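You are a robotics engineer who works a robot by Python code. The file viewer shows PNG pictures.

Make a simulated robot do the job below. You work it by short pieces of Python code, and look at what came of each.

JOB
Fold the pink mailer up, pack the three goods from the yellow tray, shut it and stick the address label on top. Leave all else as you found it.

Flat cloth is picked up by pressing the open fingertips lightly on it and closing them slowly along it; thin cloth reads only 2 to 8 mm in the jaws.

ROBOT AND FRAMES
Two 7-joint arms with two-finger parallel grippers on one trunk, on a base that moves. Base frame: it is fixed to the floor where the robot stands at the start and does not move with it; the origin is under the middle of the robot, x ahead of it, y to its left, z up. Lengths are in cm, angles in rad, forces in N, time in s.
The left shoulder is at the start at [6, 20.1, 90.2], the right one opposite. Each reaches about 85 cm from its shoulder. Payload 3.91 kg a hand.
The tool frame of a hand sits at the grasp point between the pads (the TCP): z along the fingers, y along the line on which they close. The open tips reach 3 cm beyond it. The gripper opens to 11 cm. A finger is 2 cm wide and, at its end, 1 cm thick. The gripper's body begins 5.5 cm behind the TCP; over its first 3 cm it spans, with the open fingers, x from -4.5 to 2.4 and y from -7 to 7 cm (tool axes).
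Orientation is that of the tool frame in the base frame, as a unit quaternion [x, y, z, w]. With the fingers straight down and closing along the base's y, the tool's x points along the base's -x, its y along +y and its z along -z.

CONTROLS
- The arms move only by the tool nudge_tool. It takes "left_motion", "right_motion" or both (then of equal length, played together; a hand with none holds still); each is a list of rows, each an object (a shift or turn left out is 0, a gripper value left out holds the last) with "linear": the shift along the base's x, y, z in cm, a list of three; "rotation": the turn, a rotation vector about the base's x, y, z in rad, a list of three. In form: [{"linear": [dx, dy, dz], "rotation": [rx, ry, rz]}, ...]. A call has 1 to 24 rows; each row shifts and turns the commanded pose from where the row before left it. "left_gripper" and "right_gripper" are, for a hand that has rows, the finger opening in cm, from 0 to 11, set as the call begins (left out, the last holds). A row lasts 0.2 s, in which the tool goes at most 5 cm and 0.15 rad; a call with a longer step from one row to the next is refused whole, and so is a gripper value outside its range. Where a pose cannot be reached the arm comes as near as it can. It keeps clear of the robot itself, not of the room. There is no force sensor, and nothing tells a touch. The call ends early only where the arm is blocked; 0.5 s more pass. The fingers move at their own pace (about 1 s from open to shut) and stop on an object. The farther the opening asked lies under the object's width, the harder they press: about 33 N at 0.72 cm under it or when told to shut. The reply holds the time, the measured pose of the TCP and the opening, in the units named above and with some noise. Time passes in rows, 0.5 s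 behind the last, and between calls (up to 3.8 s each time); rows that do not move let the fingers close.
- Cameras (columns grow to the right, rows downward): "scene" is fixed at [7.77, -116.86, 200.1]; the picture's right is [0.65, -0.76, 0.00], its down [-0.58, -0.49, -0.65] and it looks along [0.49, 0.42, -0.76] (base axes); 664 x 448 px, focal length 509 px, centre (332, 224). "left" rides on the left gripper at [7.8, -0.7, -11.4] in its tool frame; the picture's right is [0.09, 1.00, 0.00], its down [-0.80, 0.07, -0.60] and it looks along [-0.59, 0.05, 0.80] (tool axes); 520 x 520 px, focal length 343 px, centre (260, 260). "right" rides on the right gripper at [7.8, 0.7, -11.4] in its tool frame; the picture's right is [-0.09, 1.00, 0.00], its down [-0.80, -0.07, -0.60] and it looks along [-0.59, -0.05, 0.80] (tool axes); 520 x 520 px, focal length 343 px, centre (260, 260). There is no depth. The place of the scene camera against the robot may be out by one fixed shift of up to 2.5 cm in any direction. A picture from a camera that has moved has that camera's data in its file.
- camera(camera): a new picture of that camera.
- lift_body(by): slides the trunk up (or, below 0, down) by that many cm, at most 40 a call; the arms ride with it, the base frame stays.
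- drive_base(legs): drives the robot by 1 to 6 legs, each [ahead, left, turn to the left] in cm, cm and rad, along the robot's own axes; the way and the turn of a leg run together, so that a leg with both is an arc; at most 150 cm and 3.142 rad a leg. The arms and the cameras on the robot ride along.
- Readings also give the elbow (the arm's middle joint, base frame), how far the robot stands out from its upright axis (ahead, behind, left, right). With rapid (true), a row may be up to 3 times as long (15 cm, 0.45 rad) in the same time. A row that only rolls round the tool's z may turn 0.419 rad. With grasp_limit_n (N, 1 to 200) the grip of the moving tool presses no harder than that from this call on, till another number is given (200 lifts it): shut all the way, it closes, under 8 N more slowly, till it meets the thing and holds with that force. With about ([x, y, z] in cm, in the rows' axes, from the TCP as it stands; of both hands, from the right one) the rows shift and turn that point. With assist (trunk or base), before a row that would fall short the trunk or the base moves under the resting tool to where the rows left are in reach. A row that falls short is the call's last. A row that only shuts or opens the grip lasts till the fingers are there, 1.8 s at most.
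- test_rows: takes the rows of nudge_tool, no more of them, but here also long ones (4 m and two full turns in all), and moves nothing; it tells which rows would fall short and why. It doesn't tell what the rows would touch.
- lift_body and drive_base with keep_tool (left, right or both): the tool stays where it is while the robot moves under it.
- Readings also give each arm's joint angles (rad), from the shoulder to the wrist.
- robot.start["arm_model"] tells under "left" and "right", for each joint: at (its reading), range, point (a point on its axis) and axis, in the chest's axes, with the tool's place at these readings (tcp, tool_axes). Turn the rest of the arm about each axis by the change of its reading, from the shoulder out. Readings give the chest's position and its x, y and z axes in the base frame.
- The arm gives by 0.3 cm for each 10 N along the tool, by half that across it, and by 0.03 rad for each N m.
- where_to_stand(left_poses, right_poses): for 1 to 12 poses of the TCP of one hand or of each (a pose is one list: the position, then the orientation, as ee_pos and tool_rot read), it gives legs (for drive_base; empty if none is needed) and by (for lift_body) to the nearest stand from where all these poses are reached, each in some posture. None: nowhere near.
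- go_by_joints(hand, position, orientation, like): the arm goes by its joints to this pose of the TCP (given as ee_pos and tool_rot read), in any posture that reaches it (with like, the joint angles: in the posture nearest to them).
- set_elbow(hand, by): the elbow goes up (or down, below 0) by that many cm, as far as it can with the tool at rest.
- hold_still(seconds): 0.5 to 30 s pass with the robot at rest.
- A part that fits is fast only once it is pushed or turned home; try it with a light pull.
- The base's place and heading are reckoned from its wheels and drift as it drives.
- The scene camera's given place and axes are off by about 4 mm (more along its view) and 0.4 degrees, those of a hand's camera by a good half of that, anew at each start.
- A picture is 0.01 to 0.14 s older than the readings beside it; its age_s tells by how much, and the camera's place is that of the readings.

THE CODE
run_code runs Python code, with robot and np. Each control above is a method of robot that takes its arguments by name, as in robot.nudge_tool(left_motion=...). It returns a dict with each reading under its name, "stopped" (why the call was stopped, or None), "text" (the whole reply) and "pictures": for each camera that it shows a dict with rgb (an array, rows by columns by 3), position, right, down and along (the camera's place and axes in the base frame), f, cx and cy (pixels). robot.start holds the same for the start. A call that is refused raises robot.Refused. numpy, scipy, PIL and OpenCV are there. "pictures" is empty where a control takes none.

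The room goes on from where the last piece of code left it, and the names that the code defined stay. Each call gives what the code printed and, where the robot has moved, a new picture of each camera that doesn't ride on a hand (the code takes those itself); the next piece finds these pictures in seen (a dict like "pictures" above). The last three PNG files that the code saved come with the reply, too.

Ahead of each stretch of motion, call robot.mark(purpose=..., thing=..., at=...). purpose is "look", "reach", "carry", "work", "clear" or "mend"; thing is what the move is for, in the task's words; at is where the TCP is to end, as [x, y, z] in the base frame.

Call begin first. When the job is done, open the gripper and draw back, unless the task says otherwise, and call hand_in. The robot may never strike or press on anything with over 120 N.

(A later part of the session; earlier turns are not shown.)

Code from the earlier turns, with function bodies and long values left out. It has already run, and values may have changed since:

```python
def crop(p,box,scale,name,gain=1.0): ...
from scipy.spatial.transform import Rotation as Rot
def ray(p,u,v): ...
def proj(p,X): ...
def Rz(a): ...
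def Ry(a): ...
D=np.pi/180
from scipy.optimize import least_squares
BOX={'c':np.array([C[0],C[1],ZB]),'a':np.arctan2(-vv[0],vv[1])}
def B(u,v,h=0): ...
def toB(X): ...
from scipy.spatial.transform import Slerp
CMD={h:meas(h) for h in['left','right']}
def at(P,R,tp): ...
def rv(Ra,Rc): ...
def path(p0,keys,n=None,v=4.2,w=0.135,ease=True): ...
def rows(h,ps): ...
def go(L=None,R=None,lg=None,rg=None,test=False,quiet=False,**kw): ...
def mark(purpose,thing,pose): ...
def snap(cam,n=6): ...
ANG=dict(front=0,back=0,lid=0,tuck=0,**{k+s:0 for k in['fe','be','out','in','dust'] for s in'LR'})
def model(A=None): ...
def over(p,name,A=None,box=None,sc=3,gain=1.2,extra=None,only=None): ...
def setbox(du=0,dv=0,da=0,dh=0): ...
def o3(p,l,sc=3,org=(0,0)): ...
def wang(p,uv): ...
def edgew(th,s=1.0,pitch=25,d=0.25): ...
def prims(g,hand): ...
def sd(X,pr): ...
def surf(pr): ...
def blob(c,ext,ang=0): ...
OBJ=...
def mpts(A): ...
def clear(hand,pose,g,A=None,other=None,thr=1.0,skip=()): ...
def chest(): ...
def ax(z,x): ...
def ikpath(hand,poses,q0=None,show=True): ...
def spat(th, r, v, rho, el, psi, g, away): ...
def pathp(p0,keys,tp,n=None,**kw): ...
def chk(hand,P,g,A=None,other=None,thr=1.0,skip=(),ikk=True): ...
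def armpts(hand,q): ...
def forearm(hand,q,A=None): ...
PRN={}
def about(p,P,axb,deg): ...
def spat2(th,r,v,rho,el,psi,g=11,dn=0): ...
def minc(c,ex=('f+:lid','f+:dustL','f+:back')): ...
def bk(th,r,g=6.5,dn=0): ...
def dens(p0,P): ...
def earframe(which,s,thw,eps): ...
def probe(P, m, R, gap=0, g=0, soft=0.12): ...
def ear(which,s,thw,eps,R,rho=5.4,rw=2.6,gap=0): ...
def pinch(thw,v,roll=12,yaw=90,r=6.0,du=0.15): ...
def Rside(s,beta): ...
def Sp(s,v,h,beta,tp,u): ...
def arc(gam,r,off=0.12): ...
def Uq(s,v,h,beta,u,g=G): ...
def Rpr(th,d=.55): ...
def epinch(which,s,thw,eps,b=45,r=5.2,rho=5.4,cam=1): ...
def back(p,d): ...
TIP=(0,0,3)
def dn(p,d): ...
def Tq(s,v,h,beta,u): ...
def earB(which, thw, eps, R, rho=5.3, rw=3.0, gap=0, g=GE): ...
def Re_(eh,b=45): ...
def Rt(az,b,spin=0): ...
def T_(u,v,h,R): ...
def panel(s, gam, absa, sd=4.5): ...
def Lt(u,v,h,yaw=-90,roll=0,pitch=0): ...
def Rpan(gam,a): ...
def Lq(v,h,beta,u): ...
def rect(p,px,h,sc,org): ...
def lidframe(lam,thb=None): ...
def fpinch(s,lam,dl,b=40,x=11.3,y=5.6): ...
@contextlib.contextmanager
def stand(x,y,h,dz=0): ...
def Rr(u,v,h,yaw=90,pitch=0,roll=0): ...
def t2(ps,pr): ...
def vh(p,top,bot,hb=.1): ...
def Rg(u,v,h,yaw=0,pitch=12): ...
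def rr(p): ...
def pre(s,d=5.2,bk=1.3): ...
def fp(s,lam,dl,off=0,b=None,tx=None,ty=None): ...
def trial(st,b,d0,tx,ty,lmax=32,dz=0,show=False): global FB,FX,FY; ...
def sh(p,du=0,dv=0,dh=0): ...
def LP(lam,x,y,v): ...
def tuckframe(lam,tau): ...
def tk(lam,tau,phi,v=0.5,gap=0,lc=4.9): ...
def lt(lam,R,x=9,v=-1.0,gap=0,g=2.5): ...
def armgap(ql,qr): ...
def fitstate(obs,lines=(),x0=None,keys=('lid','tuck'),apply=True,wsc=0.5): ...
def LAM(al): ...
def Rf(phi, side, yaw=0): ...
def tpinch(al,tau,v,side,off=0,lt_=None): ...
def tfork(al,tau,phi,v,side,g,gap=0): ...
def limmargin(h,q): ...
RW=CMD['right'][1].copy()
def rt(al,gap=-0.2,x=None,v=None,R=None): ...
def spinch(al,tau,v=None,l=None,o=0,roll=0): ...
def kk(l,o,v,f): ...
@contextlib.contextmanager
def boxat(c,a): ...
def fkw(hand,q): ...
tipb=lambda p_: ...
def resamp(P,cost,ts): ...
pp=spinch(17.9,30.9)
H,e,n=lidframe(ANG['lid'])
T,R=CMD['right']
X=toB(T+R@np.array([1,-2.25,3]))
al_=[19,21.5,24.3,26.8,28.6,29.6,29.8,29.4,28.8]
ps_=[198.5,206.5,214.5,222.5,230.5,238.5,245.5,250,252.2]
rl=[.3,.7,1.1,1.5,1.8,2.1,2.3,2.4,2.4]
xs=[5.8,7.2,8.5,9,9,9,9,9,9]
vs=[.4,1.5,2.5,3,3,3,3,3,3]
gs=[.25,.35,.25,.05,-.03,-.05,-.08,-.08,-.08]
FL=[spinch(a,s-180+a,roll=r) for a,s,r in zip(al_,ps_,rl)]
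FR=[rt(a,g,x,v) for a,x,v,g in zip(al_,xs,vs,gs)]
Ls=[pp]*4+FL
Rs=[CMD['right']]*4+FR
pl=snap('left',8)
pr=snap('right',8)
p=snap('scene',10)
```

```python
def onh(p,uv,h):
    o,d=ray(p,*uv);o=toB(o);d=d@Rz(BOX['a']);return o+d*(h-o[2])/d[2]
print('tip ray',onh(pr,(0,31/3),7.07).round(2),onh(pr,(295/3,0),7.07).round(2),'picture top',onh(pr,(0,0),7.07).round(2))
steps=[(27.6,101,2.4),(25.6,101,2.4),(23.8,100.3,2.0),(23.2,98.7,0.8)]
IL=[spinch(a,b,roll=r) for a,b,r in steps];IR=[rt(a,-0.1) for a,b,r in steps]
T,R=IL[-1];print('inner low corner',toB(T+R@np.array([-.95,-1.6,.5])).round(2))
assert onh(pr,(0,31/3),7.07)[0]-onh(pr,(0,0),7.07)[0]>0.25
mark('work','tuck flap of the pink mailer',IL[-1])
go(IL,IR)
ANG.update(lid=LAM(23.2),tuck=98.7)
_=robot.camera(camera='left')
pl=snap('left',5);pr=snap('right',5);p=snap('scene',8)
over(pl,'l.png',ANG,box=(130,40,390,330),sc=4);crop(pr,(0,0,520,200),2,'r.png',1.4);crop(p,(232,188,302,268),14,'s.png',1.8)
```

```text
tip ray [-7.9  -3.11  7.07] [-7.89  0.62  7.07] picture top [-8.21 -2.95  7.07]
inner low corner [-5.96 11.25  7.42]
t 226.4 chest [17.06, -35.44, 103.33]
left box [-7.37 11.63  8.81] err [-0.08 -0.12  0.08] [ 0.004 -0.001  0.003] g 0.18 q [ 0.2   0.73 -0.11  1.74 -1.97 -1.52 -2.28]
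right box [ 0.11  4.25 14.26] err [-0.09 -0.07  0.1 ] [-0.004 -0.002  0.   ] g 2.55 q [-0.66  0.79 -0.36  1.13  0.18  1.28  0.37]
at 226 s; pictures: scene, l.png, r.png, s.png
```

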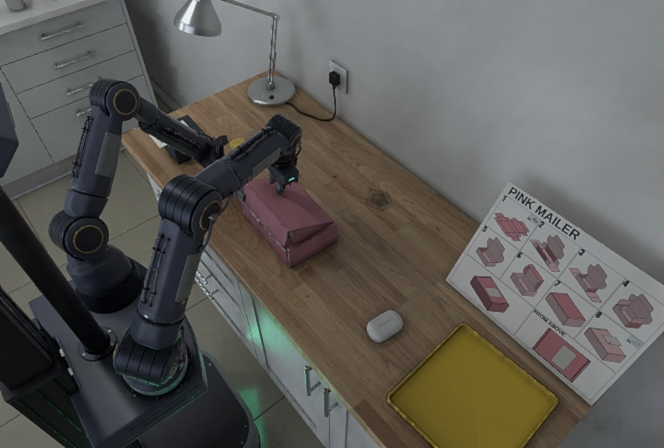

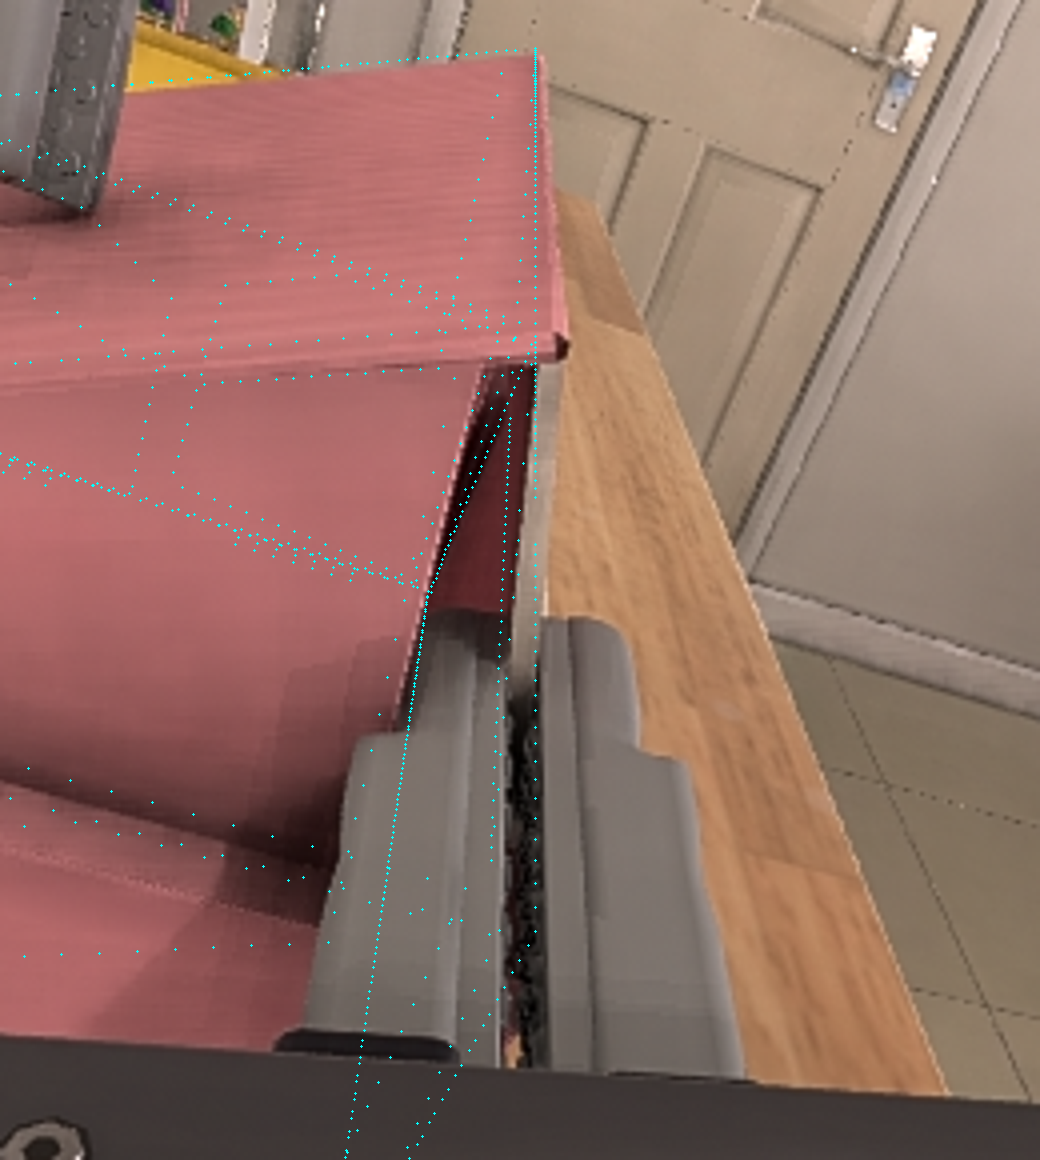

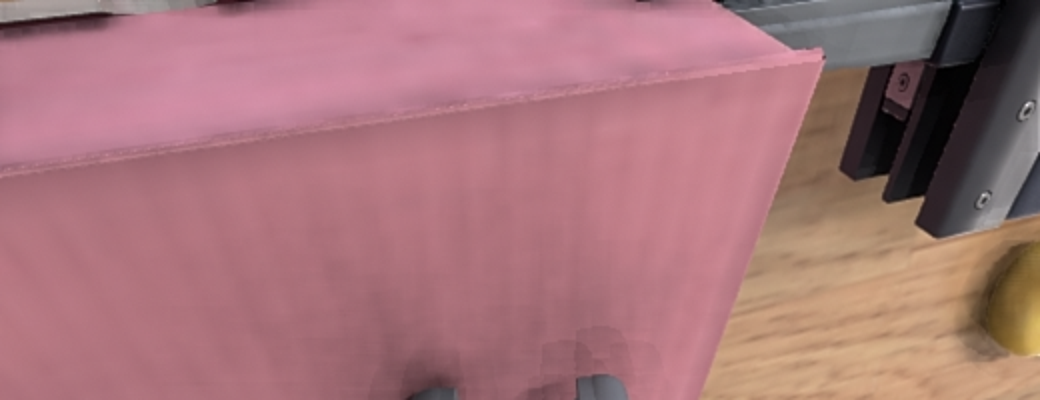

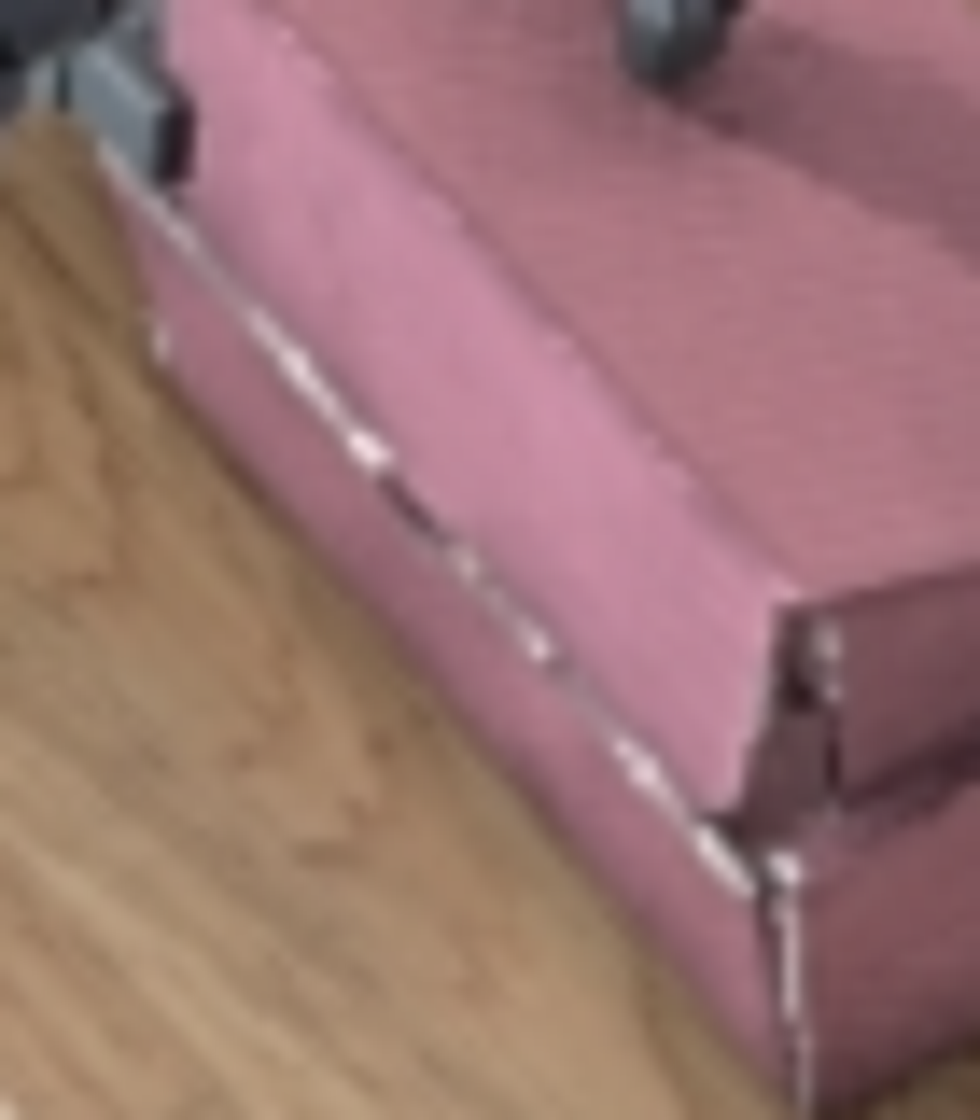

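```python
print({k:v.shape for k,v in OBJ.items()})
LF=(np.array(PRN['lFR'])+np.array(PRN['lFL']))/2;LR=(np.array(PRN['lRR'])+np.array(PRN['lRL']))/2
azL=np.arctan2(*(LR-LF)[[1,0]]);print(LF,azL,toB(LF))
def Rh(az,phi,side=1,roll=0):
    z=np.array([np.cos(phi*D),0,-np.sin(phi*D)]);x=np.array([0,side,0.])
    return Rz(az)@np.array([x,np.cross(z,x),z]).T@Rz(roll*D)
def lgrasp(d,phi=0,side=1,dz=0,dy=0,daz=0): return at(LF+Rz(azL)@np.array([d,dy,dz]),Rh(azL+daz*D,phi,side),TIP)
p0=CMD['left'];C,t,m=tuckframe(ANG['lid'],ANG['tuck']);mw=Rz(BOX['a'])@m
w0=(p0[0]+0.2*mw,p0[1]);X0=tipb(w0);print(X0)
def tilt(X,a,yaw=0,R=p0[1]): return T_(*X,Rz(yaw*D)@Rot.from_rotvec(-a*D*mw).as_matrix()@R)
w1=tilt(X0+[0,1.0,0],2);w2=tilt(X0+[0,2.6,.1],8)
print('wrist',toB(w2[0]-20.5*w2[1][:,2]).round(1))
for side in(1,-1):
    g0=lgrasp(-3,6,side,0.3);g1=lgrasp(2.2,6,side)
    sl=Slerp([0,1],Rot.from_matrix([w2[1],g0[1]]));print(side,'rot',np.linalg.norm(rv(w2[1],g0[1]))/D,tipb(g0).round(1))
    ks=[T_(-8.6,15,11,sl(.12).as_matrix()),T_(-13,26,13.5,sl(.42).as_matrix()),T_(-19,39,11.5,sl(.76).as_matrix()),g0]
    P=[w0,w1,w2]+pathp(w2,ks,TIP,w=.142)+path(g0,[g1])
    Q=ikpath('left',P)
    for p_,(q,e) in zip(P,Q): print(tipb(p_).round(1),q.round(2),round(e,1),clear('left',p_,2.5,thr=2.5,skip=list(model())))
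```

```text
{'ysoap': (200, 3), 'psoap': (200, 3), 'wsoap': (200, 3), 'printer': (664, 3)}
[62.11767739  2.98966708 98.52200301] -0.20154705037540283 [-17.602042    47.51897657   7.19200301]
[-7.48297813  8.75        8.77586395]
wrist [-6.7 34.6 12. ]
1 rot 121.67163294374937 [-20.6  47.5   7.5]
[-7.5  8.7  8.8] [ 0.2   0.73 -0.11  1.74 -1.97 -1.52 -2.28] 0.0 {}
[-7.5  9.7  8.8] [ 0.2   0.71 -0.12  1.72 -2.01 -1.53 -2.25] 0.0 {'wrist:printer': 2.4}
[-7.5 11.3  8.9] [ 0.18  0.67 -0.16  1.68 -2.09 -1.53 -2.19] 0.0 {'wrist:printer': 2.1}
[-7.8 12.5  9.7] [ 0.22  0.64 -0.17  1.73 -2.05 -1.54 -2.17] 0.0 {'wrist:printer': 0.9}
[-8.5 14.6 10.8] [ 0.27  0.6  -0.18  1.8  -1.98 -1.57 -2.15] 0.0 {'wrist:printer': -0.8}
[-9.2 16.9 11.7] [ 0.33  0.55 -0.2   1.88 -1.92 -1.6  -2.12] 0.0 {'wrist:printer': -2.4}
[-10.2  19.3  12.4] [ 0.39  0.51 -0.23  1.95 -1.87 -1.63 -2.09] 0.0 {'wrist:printer': -2.4}
[-11.2  21.8  13. ] [ 0.46  0.47 -0.26  2.01 -1.83 -1.67 -2.05] 0.0 {'flange:printer': 2.0, 'wrist:printer': 0.0}
[-12.3  24.3  13.4] [ 0.52  0.44 -0.3   2.07 -1.79 -1.7  -2.01] 0.0 {}
[-13.4  26.9  13.5] [ 0.58  0.41 -0.34  2.13 -1.76 -1.73 -1.96] 0.0 {'body:printer': 2.1}
[-14.7  29.4  13.3] [ 0.64  0.39 -0.38  2.17 -1.73 -1.75 -1.9 ] 0.0 {}
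[-16.1  32.   13. ] [ 0.7   0.37 -0.43  2.21 -1.71 -1.78 -1.84] 0.0 {}
[-17.4  34.6  12.5] [ 0.76  0.35 -0.47  2.24 -1.68 -1.79 -1.77] 0.0 {}
[-18.5  37.2  11.9] [ 0.8   0.34 -0.51  2.26 -1.65 -1.79 -1.69] 0.0 {}
[-19.2  39.7  11.3] [ 0.83  0.32 -0.55  2.27 -1.61 -1.76 -1.59] 0.0 {}
[-19.7  42.1  10.4] [ 0.85  0.31 -0.58  2.28 -1.55 -1.71 -1.5 ] 0.0 {}
[-20.2  44.5   9.3] [ 0.86  0.3  -0.6   2.29 -1.49 -1.65 -1.41] 0.0 {}
[-20.5  46.4   8.1] [ 0.86  0.29 -0.62  2.29 -1.44 -1.58 -1.33] 0.0 {}
[-20.6  47.5   7.5] [ 0.86  0.29 -0.62  2.29 -1.41 -1.54 -1.29] 0.0 {}
[-18.   47.5   7.3] [ 0.8   0.3  -0.58  2.27 -1.33 -1.48 -1.29] 0.0 {'f+:printer': 2.3, 'f-:printer': 2.4}
[-15.4  47.6   7.2] [ 0.75  0.32 -0.54  2.25 -1.26 -1.42 -1.29] 0.0 {'f+:printer': 0.9, 'f-:printer': -0.2}
-1 rot 121.02047781376436 [-20.6  47.5   7.5]
[-7.5  8.7  8.8] [ 0.2   0.73 -0.11  1.74 -1.97 -1.52 -2.28] 0.0 {}
[-7.5  9.7  8.8] [ 0.2   0.71 -0.12  1.72 -2.01 -1.53 -2.25] 0.0 {'wrist:printer': 2.4}
[-7.5 11.3  8.9] [ 0.18  0.67 -0.16  1.68 -2.09 -1.53 -2.19] 0.0 {'wrist:printer': 2.1}
[-7.8 12.5  9.7] [ 0.18  0.6  -0.18  1.72 -2.11 -1.49 -2.21] 0.0 {}
[-8.5 14.6 10.8] [ 0.18  0.48 -0.21  1.78 -2.14 -1.43 -2.26] 0.0 {}
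[-9.2 16.9 11.7] [ 0.18  0.37 -0.25  1.84 -2.17 -1.36 -2.31] 0.0 {}
[-10.2  19.3  12.4] [ 0.19  0.26 -0.28  1.9  -2.2  -1.3  -2.37] 0.0 {}
[-11.2  21.8  13. ] [ 0.21  0.16 -0.31  1.95 -2.23 -1.23 -2.44] 0.0 {}
[-12.3  24.3  13.4] [ 0.23  0.06 -0.34  2.   -2.25 -1.17 -2.52] 0.0 {}
[-13.4  26.9  13.5] [ 0.26 -0.02 -0.37  2.05 -2.26 -1.11 -2.63] 0.0 {}
[-14.7  29.4  13.3] [ 0.3  -0.09 -0.41  2.11 -2.24 -1.06 -2.77] 0.0 {}
[-16.1  32.   13. ] [ 0.34 -0.15 -0.46  2.16 -2.2  -1.02 -2.94] 0.0 {}
[-17.4  34.6  12.5] [-0.21 -0.33 -0.98  2.21 -2.33 -0.82 -2.97] 0.0 {}
[-18.5  37.2  11.9] [-0.39 -0.54 -1.12  2.25 -2.5  -0.64 -2.97] 0.0 {}
[-19.2  39.7  11.3] [-0.47 -0.73 -1.19  2.28 -2.67 -0.48 -2.97] 0.0 {}
[-19.7  42.1  10.4] [-0.52 -0.89 -1.24  2.3  -2.83 -0.36 -2.97] 0.4 {}
[-20.2  44.5   9.3] [-0.51 -0.91 -1.24  2.31 -2.83 -0.26 -2.97] 3.1 {}
[-20.5  46.4   8.1] [-0.51 -0.92 -1.24  2.32 -2.83 -0.17 -2.97] 5.4 {}
[-20.6  47.5   7.5] [-0.52 -0.93 -1.25  2.32 -2.83 -0.12 -2.97] 6.6 {}
[-18.   47.5   7.3] [-0.64 -0.9  -1.3   2.3  -2.83 -0.04 -2.97] 6.4 {'f+:printer': 2.4, 'f-:printer': 2.3}
[-15.4  47.6   7.2] [-0.76 -0.88 -1.35  2.27 -2.83  0.02 -2.97] 6.2 {'f+:printer': -0.2, 'f-:printer': 0.9}
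at 226 s; pictures: none, as the robot has not moved
```

```python
def Rhb(az,phi,roll): return Rh(BOX['a']+az*D,phi,1,roll)
print(np.linalg.norm(rv(p0[1],Rhb(-90,0,76.3)))/D)
azb=(azL-BOX['a'])/D
wl=T_(-22,47.3,9.6,Rhb(azb-2,12,16))
ks=[T_(-8.0,12.8,10.2,Rhb(-87,17,75)),T_(-9.6,18,13.0,Rhb(-72,24,68)),T_(-14,29,14.5,Rhb(-44,24,52)),T_(-20,41,12.2,Rhb(-15,17,31)),wl]
PL8=[w0,w0,w0,w1,w2]+pathp(w2,ks,TIP,w=.142)
sq=[(23.1,-.12)]*2+[(23,-.15)]*3+[(21,-.3),(16,-.45),(10,-.5),(4.5,-.55),(1,-.6),(0,-.62),(0,-.62),(0,-.1),(0,.9),(0,1.5)]
PR8=[rt(a,g) for a,g in sq]
print(len(PL8),len(PR8))
Q=ikpath('left',PL8)
for i,(p_,(q,e)) in enumerate(zip(PL8,Q)):
    a=sq[min(i,len(sq)-1)][0];A={'lid':LAM(a),'tuck':99}
    print(tipb(p_).round(1),q.round(2),round(e,1),forearm('left',q)[2]['printer'],clear('left',p_,.75,A,other=(PR8[min(i,len(PR8)-1)],2.5),thr=2.2 if i>4 else -1))
print(clear('right',PR8[11],2.5,{'lid':LAM(0),'tuck':90}),toB(PR8[11][0]).round(2))
go(PL8,PR8,test=True)
```

```text
3.836991237827612e-14
22 15
[-7.5  8.7  8.8] [ 0.2   0.73 -0.11  1.74 -1.97 -1.52 -2.28] 0.0 9.2 {}
[-7.5  8.7  8.8] [ 0.2   0.73 -0.11  1.74 -1.97 -1.52 -2.28] 0.0 9.2 {}
[-7.5  8.7  8.8] [ 0.2   0.73 -0.11  1.74 -1.97 -1.52 -2.28] 0.0 9.2 {}
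[-7.5  9.7  8.8] [ 0.2   0.71 -0.12  1.72 -2.01 -1.53 -2.25] 0.0 8.4 {}
[-7.5 11.3  8.9] [ 0.18  0.67 -0.16  1.68 -2.09 -1.53 -2.19] 0.0 8.1 {}
[-7.7 11.9  9.5] [ 0.15  0.6  -0.19  1.72 -2.11 -1.47 -2.14] 0.0 9.4 {'f+:front': 1.5, 'f-:front': 1.4, 'f+:tuck': 1.7, 'f-:tuck': 1.5, 'f+:feL': 1.6, 'f-:feL': 1.3, 'f+:dustL': 2.1, 'f-:dustL': 1.0, 'f+:outL': 1.3, 'f-:outL': 0.9, 'f+:inL': 1.8, 'f-:inL': 1.3}
[-8.2 13.3 10.6] [ 0.12  0.48 -0.24  1.78 -2.14 -1.39 -2.04] 0.0 11.7 {}
[-8.8 15.5 11.9] [ 0.11  0.36 -0.28  1.85 -2.15 -1.32 -1.94] 0.0 13.4 {}
[-9.6 17.9 13. ] [ 0.1   0.25 -0.33  1.9  -2.17 -1.26 -1.82] 0.0 15.2 {}
[-10.4  20.3  13.5] [ 0.13  0.18 -0.37  1.96 -2.15 -1.23 -1.76] 0.0 15.7 {}
[-11.3  22.7  14. ] [ 0.16  0.1  -0.41  2.01 -2.14 -1.21 -1.7 ] 0.0 16.9 {}
[-12.4  25.2  14.3] [ 0.19  0.03 -0.45  2.06 -2.13 -1.18 -1.62] 0.0 18.6 {}
[-13.5  27.7  14.5] [ 0.22 -0.04 -0.48  2.1  -2.13 -1.14 -1.54] 0.0 20.5 {}
[-14.6  30.2  14.5] [ 0.26 -0.08 -0.52  2.13 -2.11 -1.12 -1.49] 0.0 22.0 {}
[-15.8  32.6  14.2] [ 0.31 -0.11 -0.58  2.17 -2.06 -1.14 -1.49] 0.0 23.4 {}
[-17.2  35.1  13.7] [ 0.36 -0.12 -0.64  2.2  -2.   -1.16 -1.48] 0.0 24.9 {}
[-18.4  37.5  13.2] [ 0.41 -0.12 -0.7   2.23 -1.95 -1.18 -1.47] 0.0 26.4 {}
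[-19.6  39.8  12.5] [ 0.45 -0.1  -0.76  2.25 -1.89 -1.19 -1.45] 0.0 27.8 {}
[-20.4  42.2  11.8] [ 0.49 -0.06 -0.81  2.26 -1.81 -1.23 -1.44] 0.0 28.8 {}
[-21.2  44.4  11. ] [ 0.53  0.02 -0.87  2.26 -1.7  -1.31 -1.43] 0.0 29.4 {}
[-21.7  46.3  10.1] [ 0.56  0.09 -0.9   2.27 -1.61 -1.38 -1.42] 0.0 29.8 {}
[-22.   47.3   9.6] [ 0.58  0.13 -0.91  2.27 -1.56 -1.41 -1.4 ] 0.0 30.0 {}
{'f+:lid': 0.4, 'f-:lid': -0.5} [-1.54  4.34 10.09]
every row is in reach
at 226 s; pictures: scene
```

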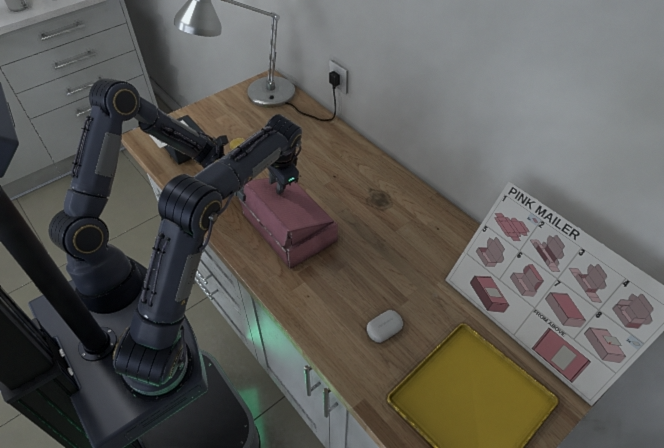

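```python
def rt2(al,gap,x=9,v=3):
    H,e,n=lidframe(LAM(al));return at(B(*(LP(LAM(al),x,0,v)-n*(0.12+gap))),RW,(1,-2.25,3))
print(np.linalg.norm(rt2(23.2,-.1)[0]-CMD['right'][0]))
sq=[(23.15,-.12)]*2+[(23,-.15)]*3+[(21,-.3),(16.5,-.45),(11,-.5),(5.5,-.55),(1.5,-.6),(0,-.62),(0,-.62)]
PR8=[rt2(a,g) for a,g in sq]
mid=T_(-12.4,25.2,14.3,PL8[11][1])
PL8a=[w0,w0,w0,w1,w2]+PL8[5:12]
mark('work','lid of the pink mailer',PR8[-1])
go(PL8a,PR8,lg=0.75)
ANG.update(lid=LAM(0),tuck=92)
_=robot.camera(camera='left')
pl=snap('left',3);pr=snap('right',3);p=snap('scene',6)
over(pl,'l.png',ANG,box=(0,0,520,330),sc=2);over(pr,'r.png',ANG,box=(0,0,520,330),sc=2);crop(p,(220,155,350,285),8,'s.png',1.8)
```

```text
0.0
t 229.3 chest [16.83, -35.46, 103.37]
left box [-14.15  27.49  15.49] err [-0.13  0.03  0.02] [-0.001  0.003 -0.005] g 0.76 q [ 0.21  0.03 -0.43  2.05 -2.14 -1.18 -1.62]
right box [-0.68  4.46 10.42] err [-0.14  0.13  0.33] [-0.002 -0.004 -0.   ] g 2.49 q [-0.65  0.79 -0.35  1.24  0.19  1.16  0.35]
at 229 s; pictures: scene, l.png, r.png, s.png
```

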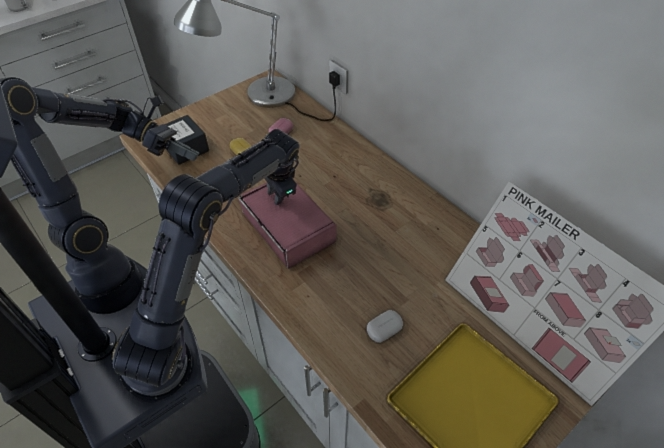

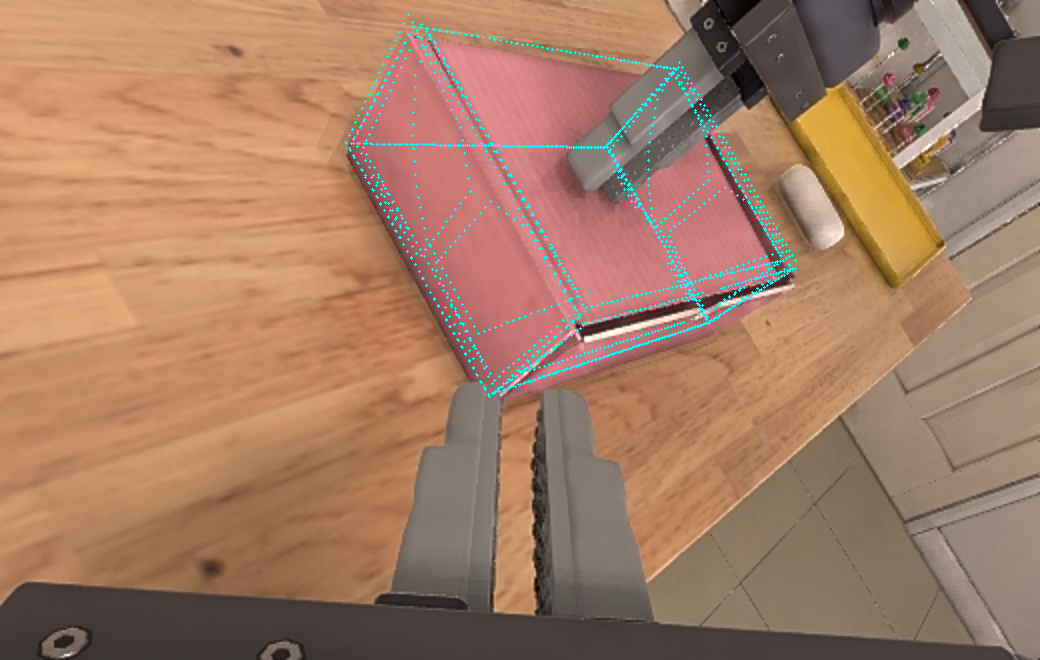

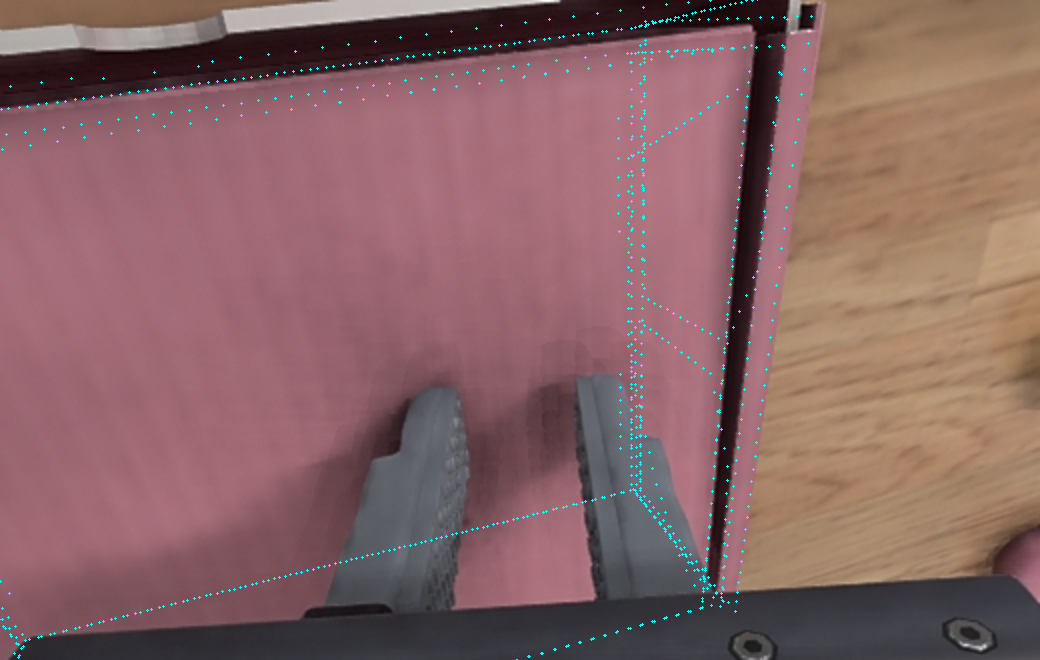

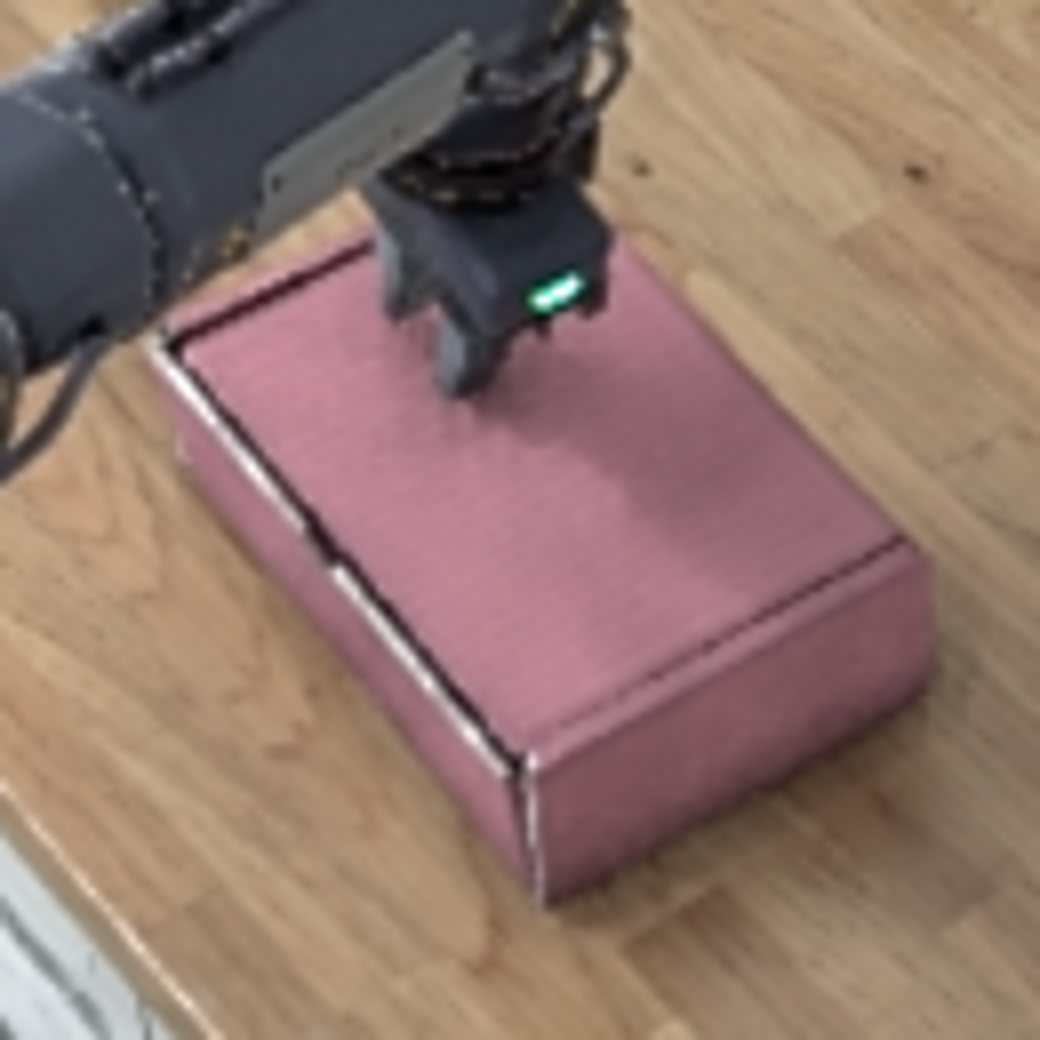

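```python
PL9=PL8[12:]
PR9=[rt2(0,-.3),rt2(0,.3),rt2(0,1.1),rt2(0,1.6)]
mark('reach','address label',PL9[-1])
go(PL9,PR9,lg=3.0)
_=robot.camera(camera='left')
pl=snap('left',6);pr=snap('right',3);p=snap('scene',6)
crop(pl,(60,0,460,330),3,'l.png',1.1);crop(pr,(0,0,520,330),2,'r.png',1.2);crop(p,(130,95,350,285),5,'s.png',1.7)
```

```text
t 232.4 chest [16.88, -35.45, 103.36]
left box [-25.01  47.17  10.34] err [-0.08 -0.17  0.12] [-0.    -0.004 -0.002] g 2.95 q [ 0.61  0.12 -0.88  2.27 -1.57 -1.41 -1.4 ]
right box [-0.6   4.28 12.2 ] err [-0.06 -0.05 -0.11] [ 0.002 -0.004 -0.   ] g 2.51 q [-0.66  0.78 -0.35  1.2   0.18  1.21  0.36]
at 232 s; pictures: scene, l.png, r.png, s.png
```

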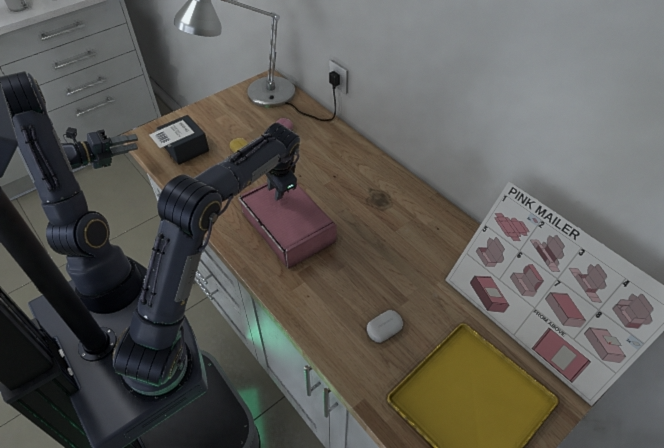

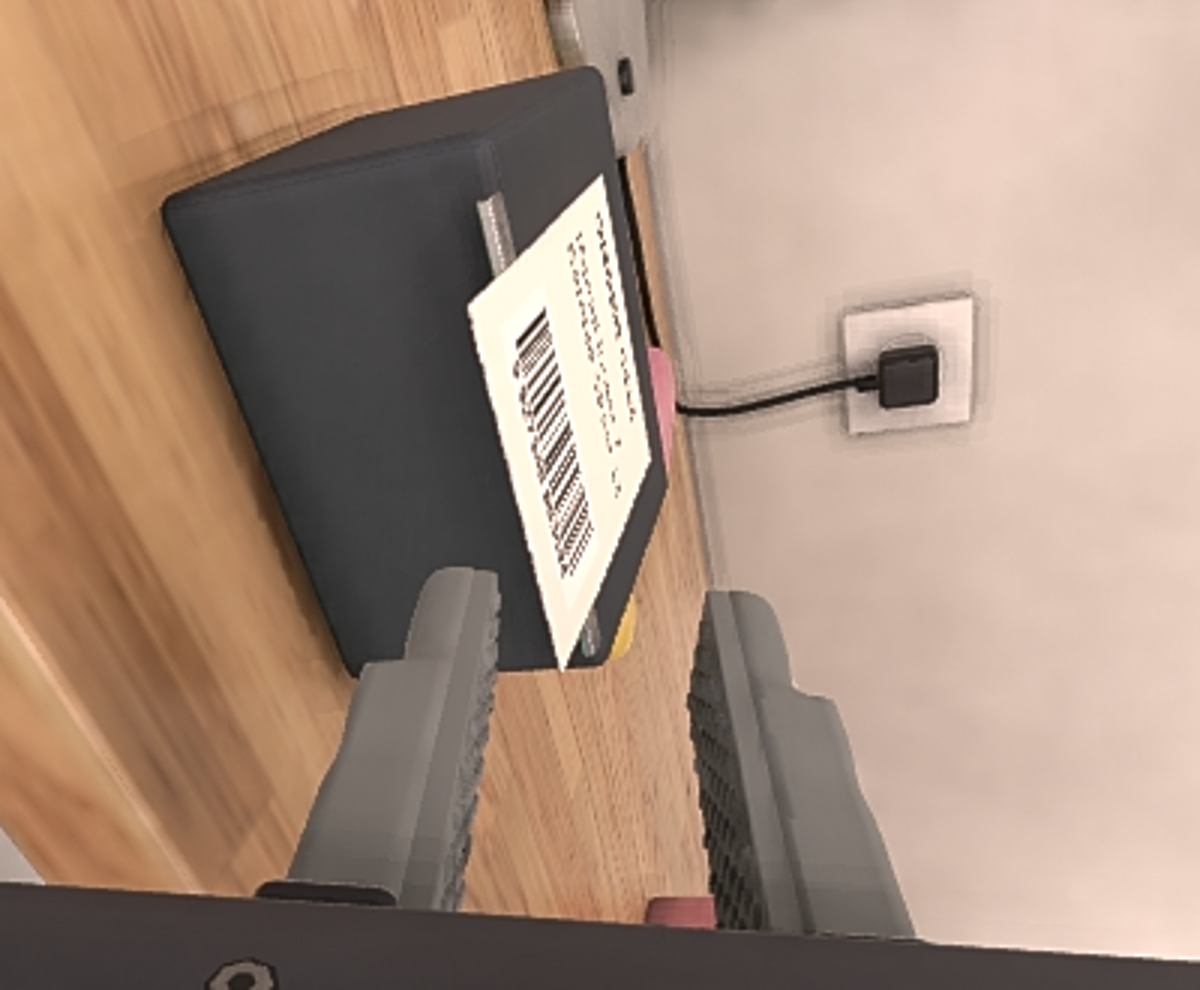

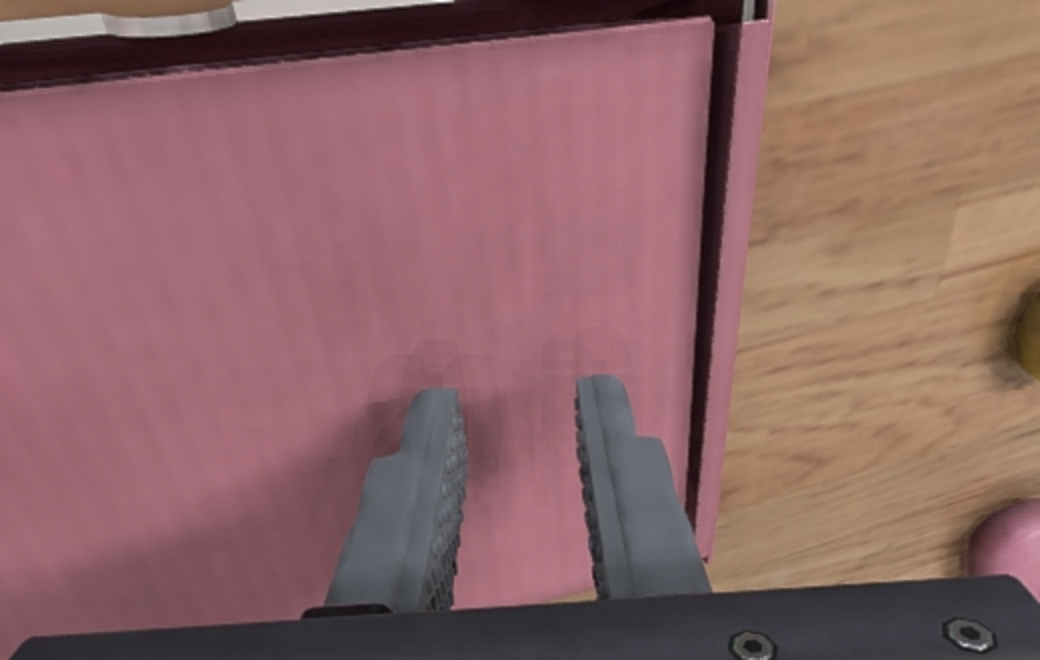

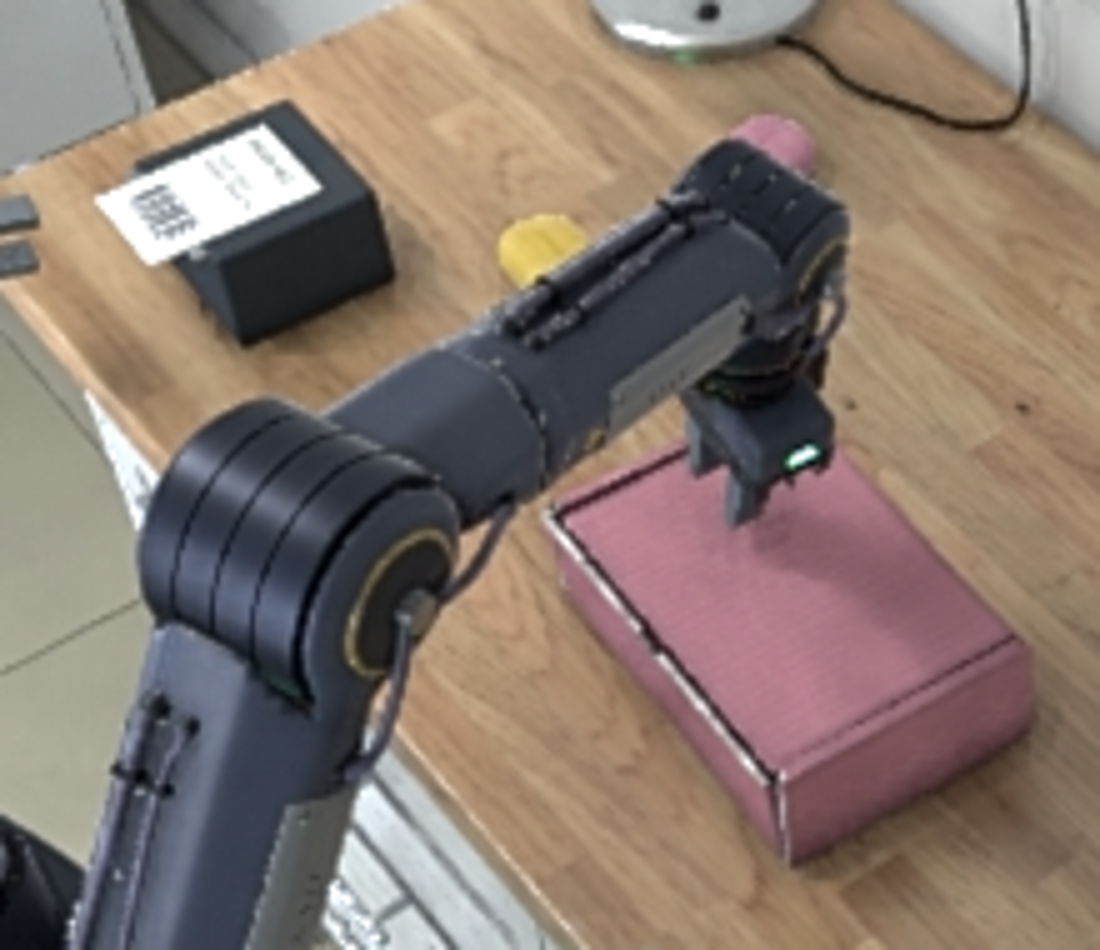

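```python
Lp={'FL':((468,305),(95,201)),'FR':((562,671),(150,267)),'RL':((603,174),(262,122)),'RR':((651,460),(323,187))}
def tri2(obs):
    A=np.zeros((3,3));b=np.zeros(3);R_=[]
    for p_,uv,w in obs:
        o,d=ray(p_,*uv);M=(np.eye(3)-np.outer(d,d))*w*w;A+=M;b+=M@o;R_.append((o,d))
    X=np.linalg.solve(A,b);return X,[round(float(np.linalg.norm(np.cross(X-o,d))),2) for o,d in R_]
LB={}
for k,(a,b) in Lp.items():
    X,r=tri2([(pl,np.array(a)/3+(60,0),2),(p,np.array(b)/5+(130,95),1)]);LB[k]=X;print(k,X.round(2),r,np.round(PRN['l'+k],2))
print('w',np.linalg.norm(LB['FL']-LB['FR']),np.linalg.norm(LB['RL']-LB['RR']),'l',np.linalg.norm(LB['FL']-LB['RL']),np.linalg.norm(LB['FR']-LB['RR']))
for k,(a,b) in {'topFL':((478,138),(133,165)),'topFR':((603,664),(219,270)),'botFR':((352,678),(243,347))}.items():
    X,r=tri2([(pl,np.array(a)/3+(60,0),2),(p,np.array(b)/5+(130,95),1)]);print(k,X.round(2),r)
def fr(x):
    c=x[:3];R=Rz(x[3])@Ry(x[6]);r=[]
    for k,(sx,sy) in {'FL':(-1,1),'FR':(-1,-1),'RL':(1,1),'RR':(1,-1)}.items():
        X=c+R@np.array([sx*x[4]/2,sy*x[5]/2,0])
        for p_,uv,w in[(pl,np.array(Lp[k][0])/3+(60,0),2),(p,np.array(Lp[k][1])/5+(130,95),1)]:
            r+=list(w*(proj(p_,X)-uv)*((X-p_['position'])@p_['along'])/p_['f'])
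    return r
s=least_squares(fr,[67.7,1.8,98.6,-.2,11.5,7.5,0]);print(s.x.round(3),np.round(s.fun,2));LBx=s.x
obs=o3(pr,[((711,17),('lid',2)),((769,20),(-7.75,11.87,7.25)),((708,563),(7.75,11.87,7.25))],2)
obs+=o3(p,[((790,862),(-7.75,-11.87,-.2)),((1035,728),(7.75,-11.87,-.2)),((1032,652),(7.75,-11.87,7.25)),((783,778),(-7.75,-11.87,7.25)),((563,519),('lid',2))],5,(130,95))
ln=[(pr,(0,90/2),(('lid',1),('lid',2))),(pr,(0,30/2),(('front',1),('front',7))),(pr,(300/2,7/2),(('front',1),('front',7))),(pr,(590/2,591/2),(('lid',0),('lid',3)))]
fitstate(obs,ln,keys=('lid','front','back'));print(180-ANG['back']-ANG['lid'],BOX)
crop(p,(440,290,640,420),5,'c.png',1.3)
```

```text
FL [62.83  6.63 98.52] [0.01, 0.04] [62.83  6.65 98.71]
FR [61.38 -0.82 98.46] [0.0, 0.0] [61.41 -0.67 98.34]
RL [73.94  4.3  98.67] [0.1, 0.41] [73.97  4.35 98.95]
RR [72.59 -3.24 98.57] [0.06, 0.24] [72.73 -2.96 98.52]
w 7.584708241059962 7.663939104656159 l 11.355254866033023 11.468493086399368
topFL [66.54  7.92 98.26] [0.03, 0.11]
topFR [64.3  -3.61 98.21] [0.06, 0.25]
botFR [64.16 -3.37 91.3 ] [0.05, 0.2]
[ 6.7687e+01  1.7220e+00  9.8552e+01 -2.0700e-01  1.1365e+01  7.5870e+00
 -1.2000e-02] [-0.01 -0.02  0.09  0.04  0.03  0.06 -0.03  0.    0.1  -0.15  0.17  0.43
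  0.13 -0.1  -0.15  0.22]
fit [-1.6700e-01  1.8900e-01 -2.4000e-02  8.7686e+01  8.2787e+01  9.4270e+01] res [ 0.06  0.1   0.17 -0.11  0.09  0.18  0.09  0.21  0.05  0.2   0.14 -0.14
  0.01  0.13  0.13  0.04  0.03  0.02 -0.02 -0.25]
-1.9561369951963314 {'c': array([ 68.71977542, -47.01521841,  91.33      ]), 'a': np.float64(-0.24548247108122861)}
at 232 s; pictures: c.png
```

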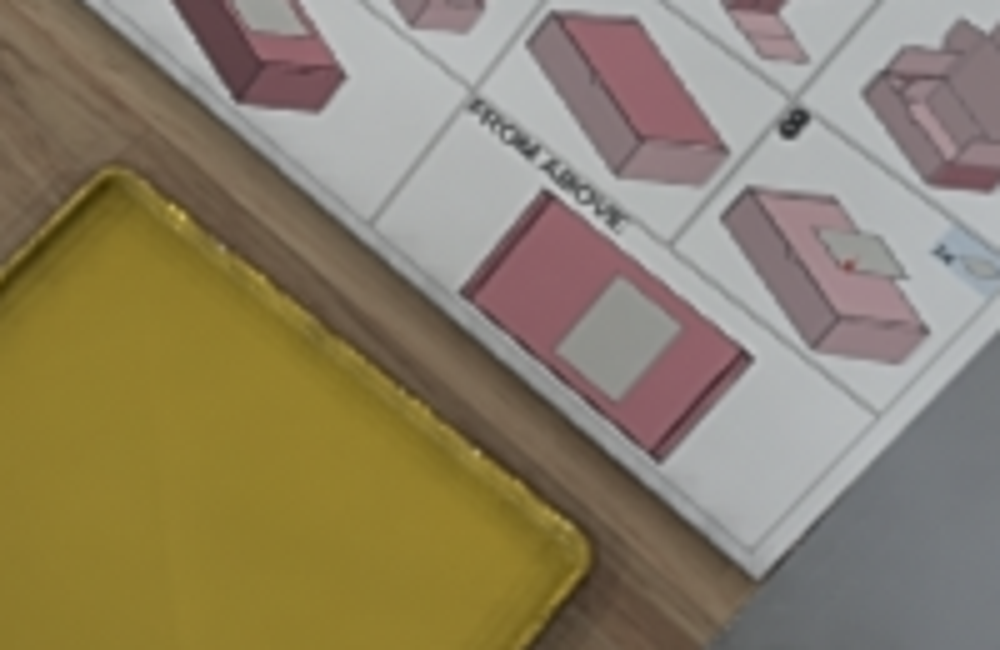

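```python
azL=-0.205;LF=np.array([62.11,2.9,98.49]);OV=2.05
ANG.update(back=92.0,front=84.0);ANG['lid']=LAM(0)
g1=lgrasp(OV,0);p0=CMD['left']
PG=pathp(p0,[lgrasp(-1.2,2,1,0.15),g1],TIP,n=5)
chk('left',PG,3.0,None,thr=1.0)
for p_ in PG: print(((p_[0]+3*p_[1][:,2]-LF)@Rz(azL)).round(2),end=' ')
LL=11.4;HT=7.25;VL=-1.9
def lplace(phi,dh=0,du=0):
    Lf=LL-OV;return T_(LL/2-Lf*np.cos(phi*D)+du,VL,HT+Lf*np.sin(phi*D)+dh,Rhb(0,phi,0))
Xg=tipb(g1);print(Xg)
azb=(azL-BOX['a'])/D
ks=[T_(Xg[0]-.6,Xg[1],Xg[2]+2.2,Rhb(azb,2,0)),T_(-12.5,40,12.5,Rhb(azb,10,0)),T_(-5.0,22,14,Rhb(0,17,0)),T_(-3.6,5,12.5,Rhb(0,14,0)),lplace(11,1.2)]
PC=pathp(g1,ks,TIP,v=4.5)
Q=ikpath('left',PG+PC+[lplace(11)])
for p_,(q,e) in zip(PG+PC+[lplace(11)],Q):
    far=toB(p_[0]+(3+LL-OV)*p_[1][:,2]);print(tipb(p_).round(1),'far',far.round(1),q.round(2),round(e,1),clear('left',p_,0.1,thr=1.5))
print(robot.test_rows(left_motion=rows('left',[PG[-1]]+PC+[lplace(11)]))['text'])
```

```text
4 0.0 [ 0.64  0.46 -0.69  2.24 -1.18 -1.66 -1.32] {'f-:printer': -0.2}
[-4.25 -0.05  1.75] [-3.34 -0.03  0.84] [-1.85 -0.01  0.27] [0.22 0.   0.05] [2.05 0.   0.  ] [-16.49390915  46.89539939   7.16      ]
[-22.8  46.6   8.9] far [-13.6  46.7   7.3] [ 0.64  0.2  -0.87  2.27 -1.51 -1.49 -1.4 ] 0.0 {}
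[-21.9  46.6   8. ] far [-12.6  46.8   6.9] [ 0.68  0.31 -0.84  2.28 -1.42 -1.6  -1.38] 0.0 {}
[-20.4  46.7   7.4] far [-11.1  47.    6.9] [ 0.69  0.39 -0.78  2.27 -1.33 -1.67 -1.34] 0.0 {}
[-18.3  46.8   7.2] far [-9.  47.2  7. ] [ 0.67  0.44 -0.73  2.26 -1.24 -1.68 -1.32] 0.0 {}
[-16.5  46.9   7.2] far [-7.2 47.3  7.2] [ 0.64  0.46 -0.69  2.24 -1.18 -1.66 -1.32] 0.0 {'f+:printer': -0.2, 'f-:printer': -0.2, 'wrist:table': 1.4}
[-17.1  46.9   9.4] far [-7.8 47.3  9.1] [ 0.59  0.33 -0.74  2.25 -1.24 -1.55 -1.25] 0.0 {'f-:printer': 0.9}
[-15.5  44.7  11.3] far [-6.2 45.1 10.4] [ 0.45  0.17 -0.74  2.31 -1.24 -1.31 -1.21] 0.0 {}
[-12.9  40.8  12.4] far [-3.7 41.1 10.9] [ 0.28  0.03 -0.66  2.38 -1.13 -1.02 -1.25] 0.0 {}
[-11.1  37.3  12.9] far [-2.  37.6 11.1] [ 0.18 -0.03 -0.57  2.42 -0.98 -0.85 -1.33] 0.0 {}
[-9.4 33.7 13.3] far [-0.3 34.  11.3] [ 0.09 -0.05 -0.47  2.45 -0.76 -0.74 -1.46] 0.0 {}
[-7.8 30.1 13.7] far [ 1.3 30.2 11.4] [ 0.01 -0.04 -0.35  2.46 -0.47 -0.66 -1.63] 0.0 {}
[-6.3 26.3 13.9] far [ 2.7 26.4 11.4] [-0.08 -0.01 -0.24  2.46 -0.16 -0.62 -1.83] 0.0 {}
[-5.1 22.6 14. ] far [ 3.8 22.6 11.3] [-0.17  0.04 -0.14  2.44  0.14 -0.62 -2.02] 0.0 {}
[-4.4 18.7 13.9] far [ 4.6 18.7 11.3] [-0.26  0.12 -0.07  2.43  0.36 -0.72 -2.13] 0.0 {}
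[-4.  14.8 13.7] far [ 5.  14.8 11.1] [-0.35  0.22 -0.01  2.41  0.53 -0.84 -2.19] 0.0 {}
[-3.8 10.8 13.3] far [ 5.2 10.8 10.9] [-0.45  0.33  0.04  2.38  0.66 -0.96 -2.22] 0.0 {}
[-3.7  6.8 12.8] far [ 5.4  6.8 10.5] [-0.53  0.43  0.09  2.33  0.76 -1.06 -2.22] 0.0 {}
[-3.5  3.  12. ] far [5.6 3.  9.9] [-0.6   0.55  0.12  2.27  0.82 -1.16 -2.21] 0.0 {}
[-3.5 -0.2 10.9] far [ 5.7 -0.2  9. ] [-0.65  0.67  0.14  2.22  0.85 -1.25 -2.19] 0.0 {}
[-3.5 -1.9 10.2] far [ 5.7 -1.9  8.4] [-0.68  0.73  0.14  2.18  0.86 -1.29 -2.18] 0.0 {}
[-3.5 -1.9  9. ] far [ 5.7 -1.9  7.3] [-0.68  0.77  0.14  2.18  0.84 -1.31 -2.14] 0.0 {'f-:front': 1.1, 'f-:lid': 0.8, 'f-:tuck': 1.0}
every row is in reach
at 232 s; pictures: scene
```

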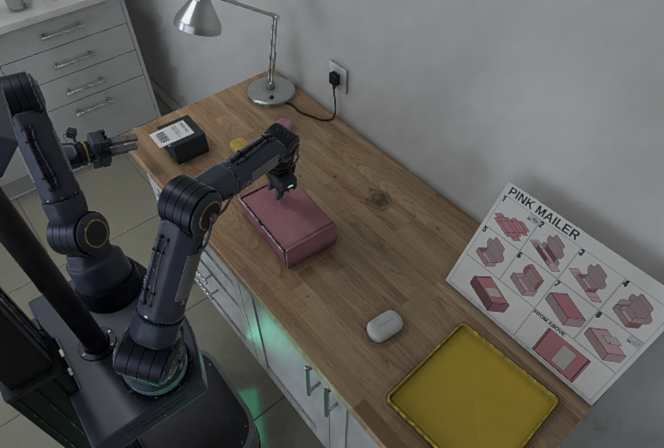

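```python
mark('reach','address label',PG[-1])
go(PG)
_=robot.camera(camera='left')
pl=snap('left',4);p=snap('scene',4)
crop(pl,(100,0,420,330),3,'l.png',1.1);crop(p,(120,95,220,175),10,'s.png',1.5)
```

```text
t 233.9 chest [17.04, -35.4, 103.29]
left box [-19.6   46.53   7.09] err [-0.11 -0.25 -0.07] [ 0.001 -0.001  0.004] g 2.95 q [ 0.63  0.46 -0.71  2.25 -1.18 -1.68 -1.33]
right box [-0.54  4.1  12.2 ] err [-0.07 -0.03 -0.11] [ 0.002 -0.004 -0.   ] g 2.51 q [-0.66  0.78 -0.35  1.2   0.18  1.21  0.36]
at 234 s; pictures: scene, l.png, s.png
```

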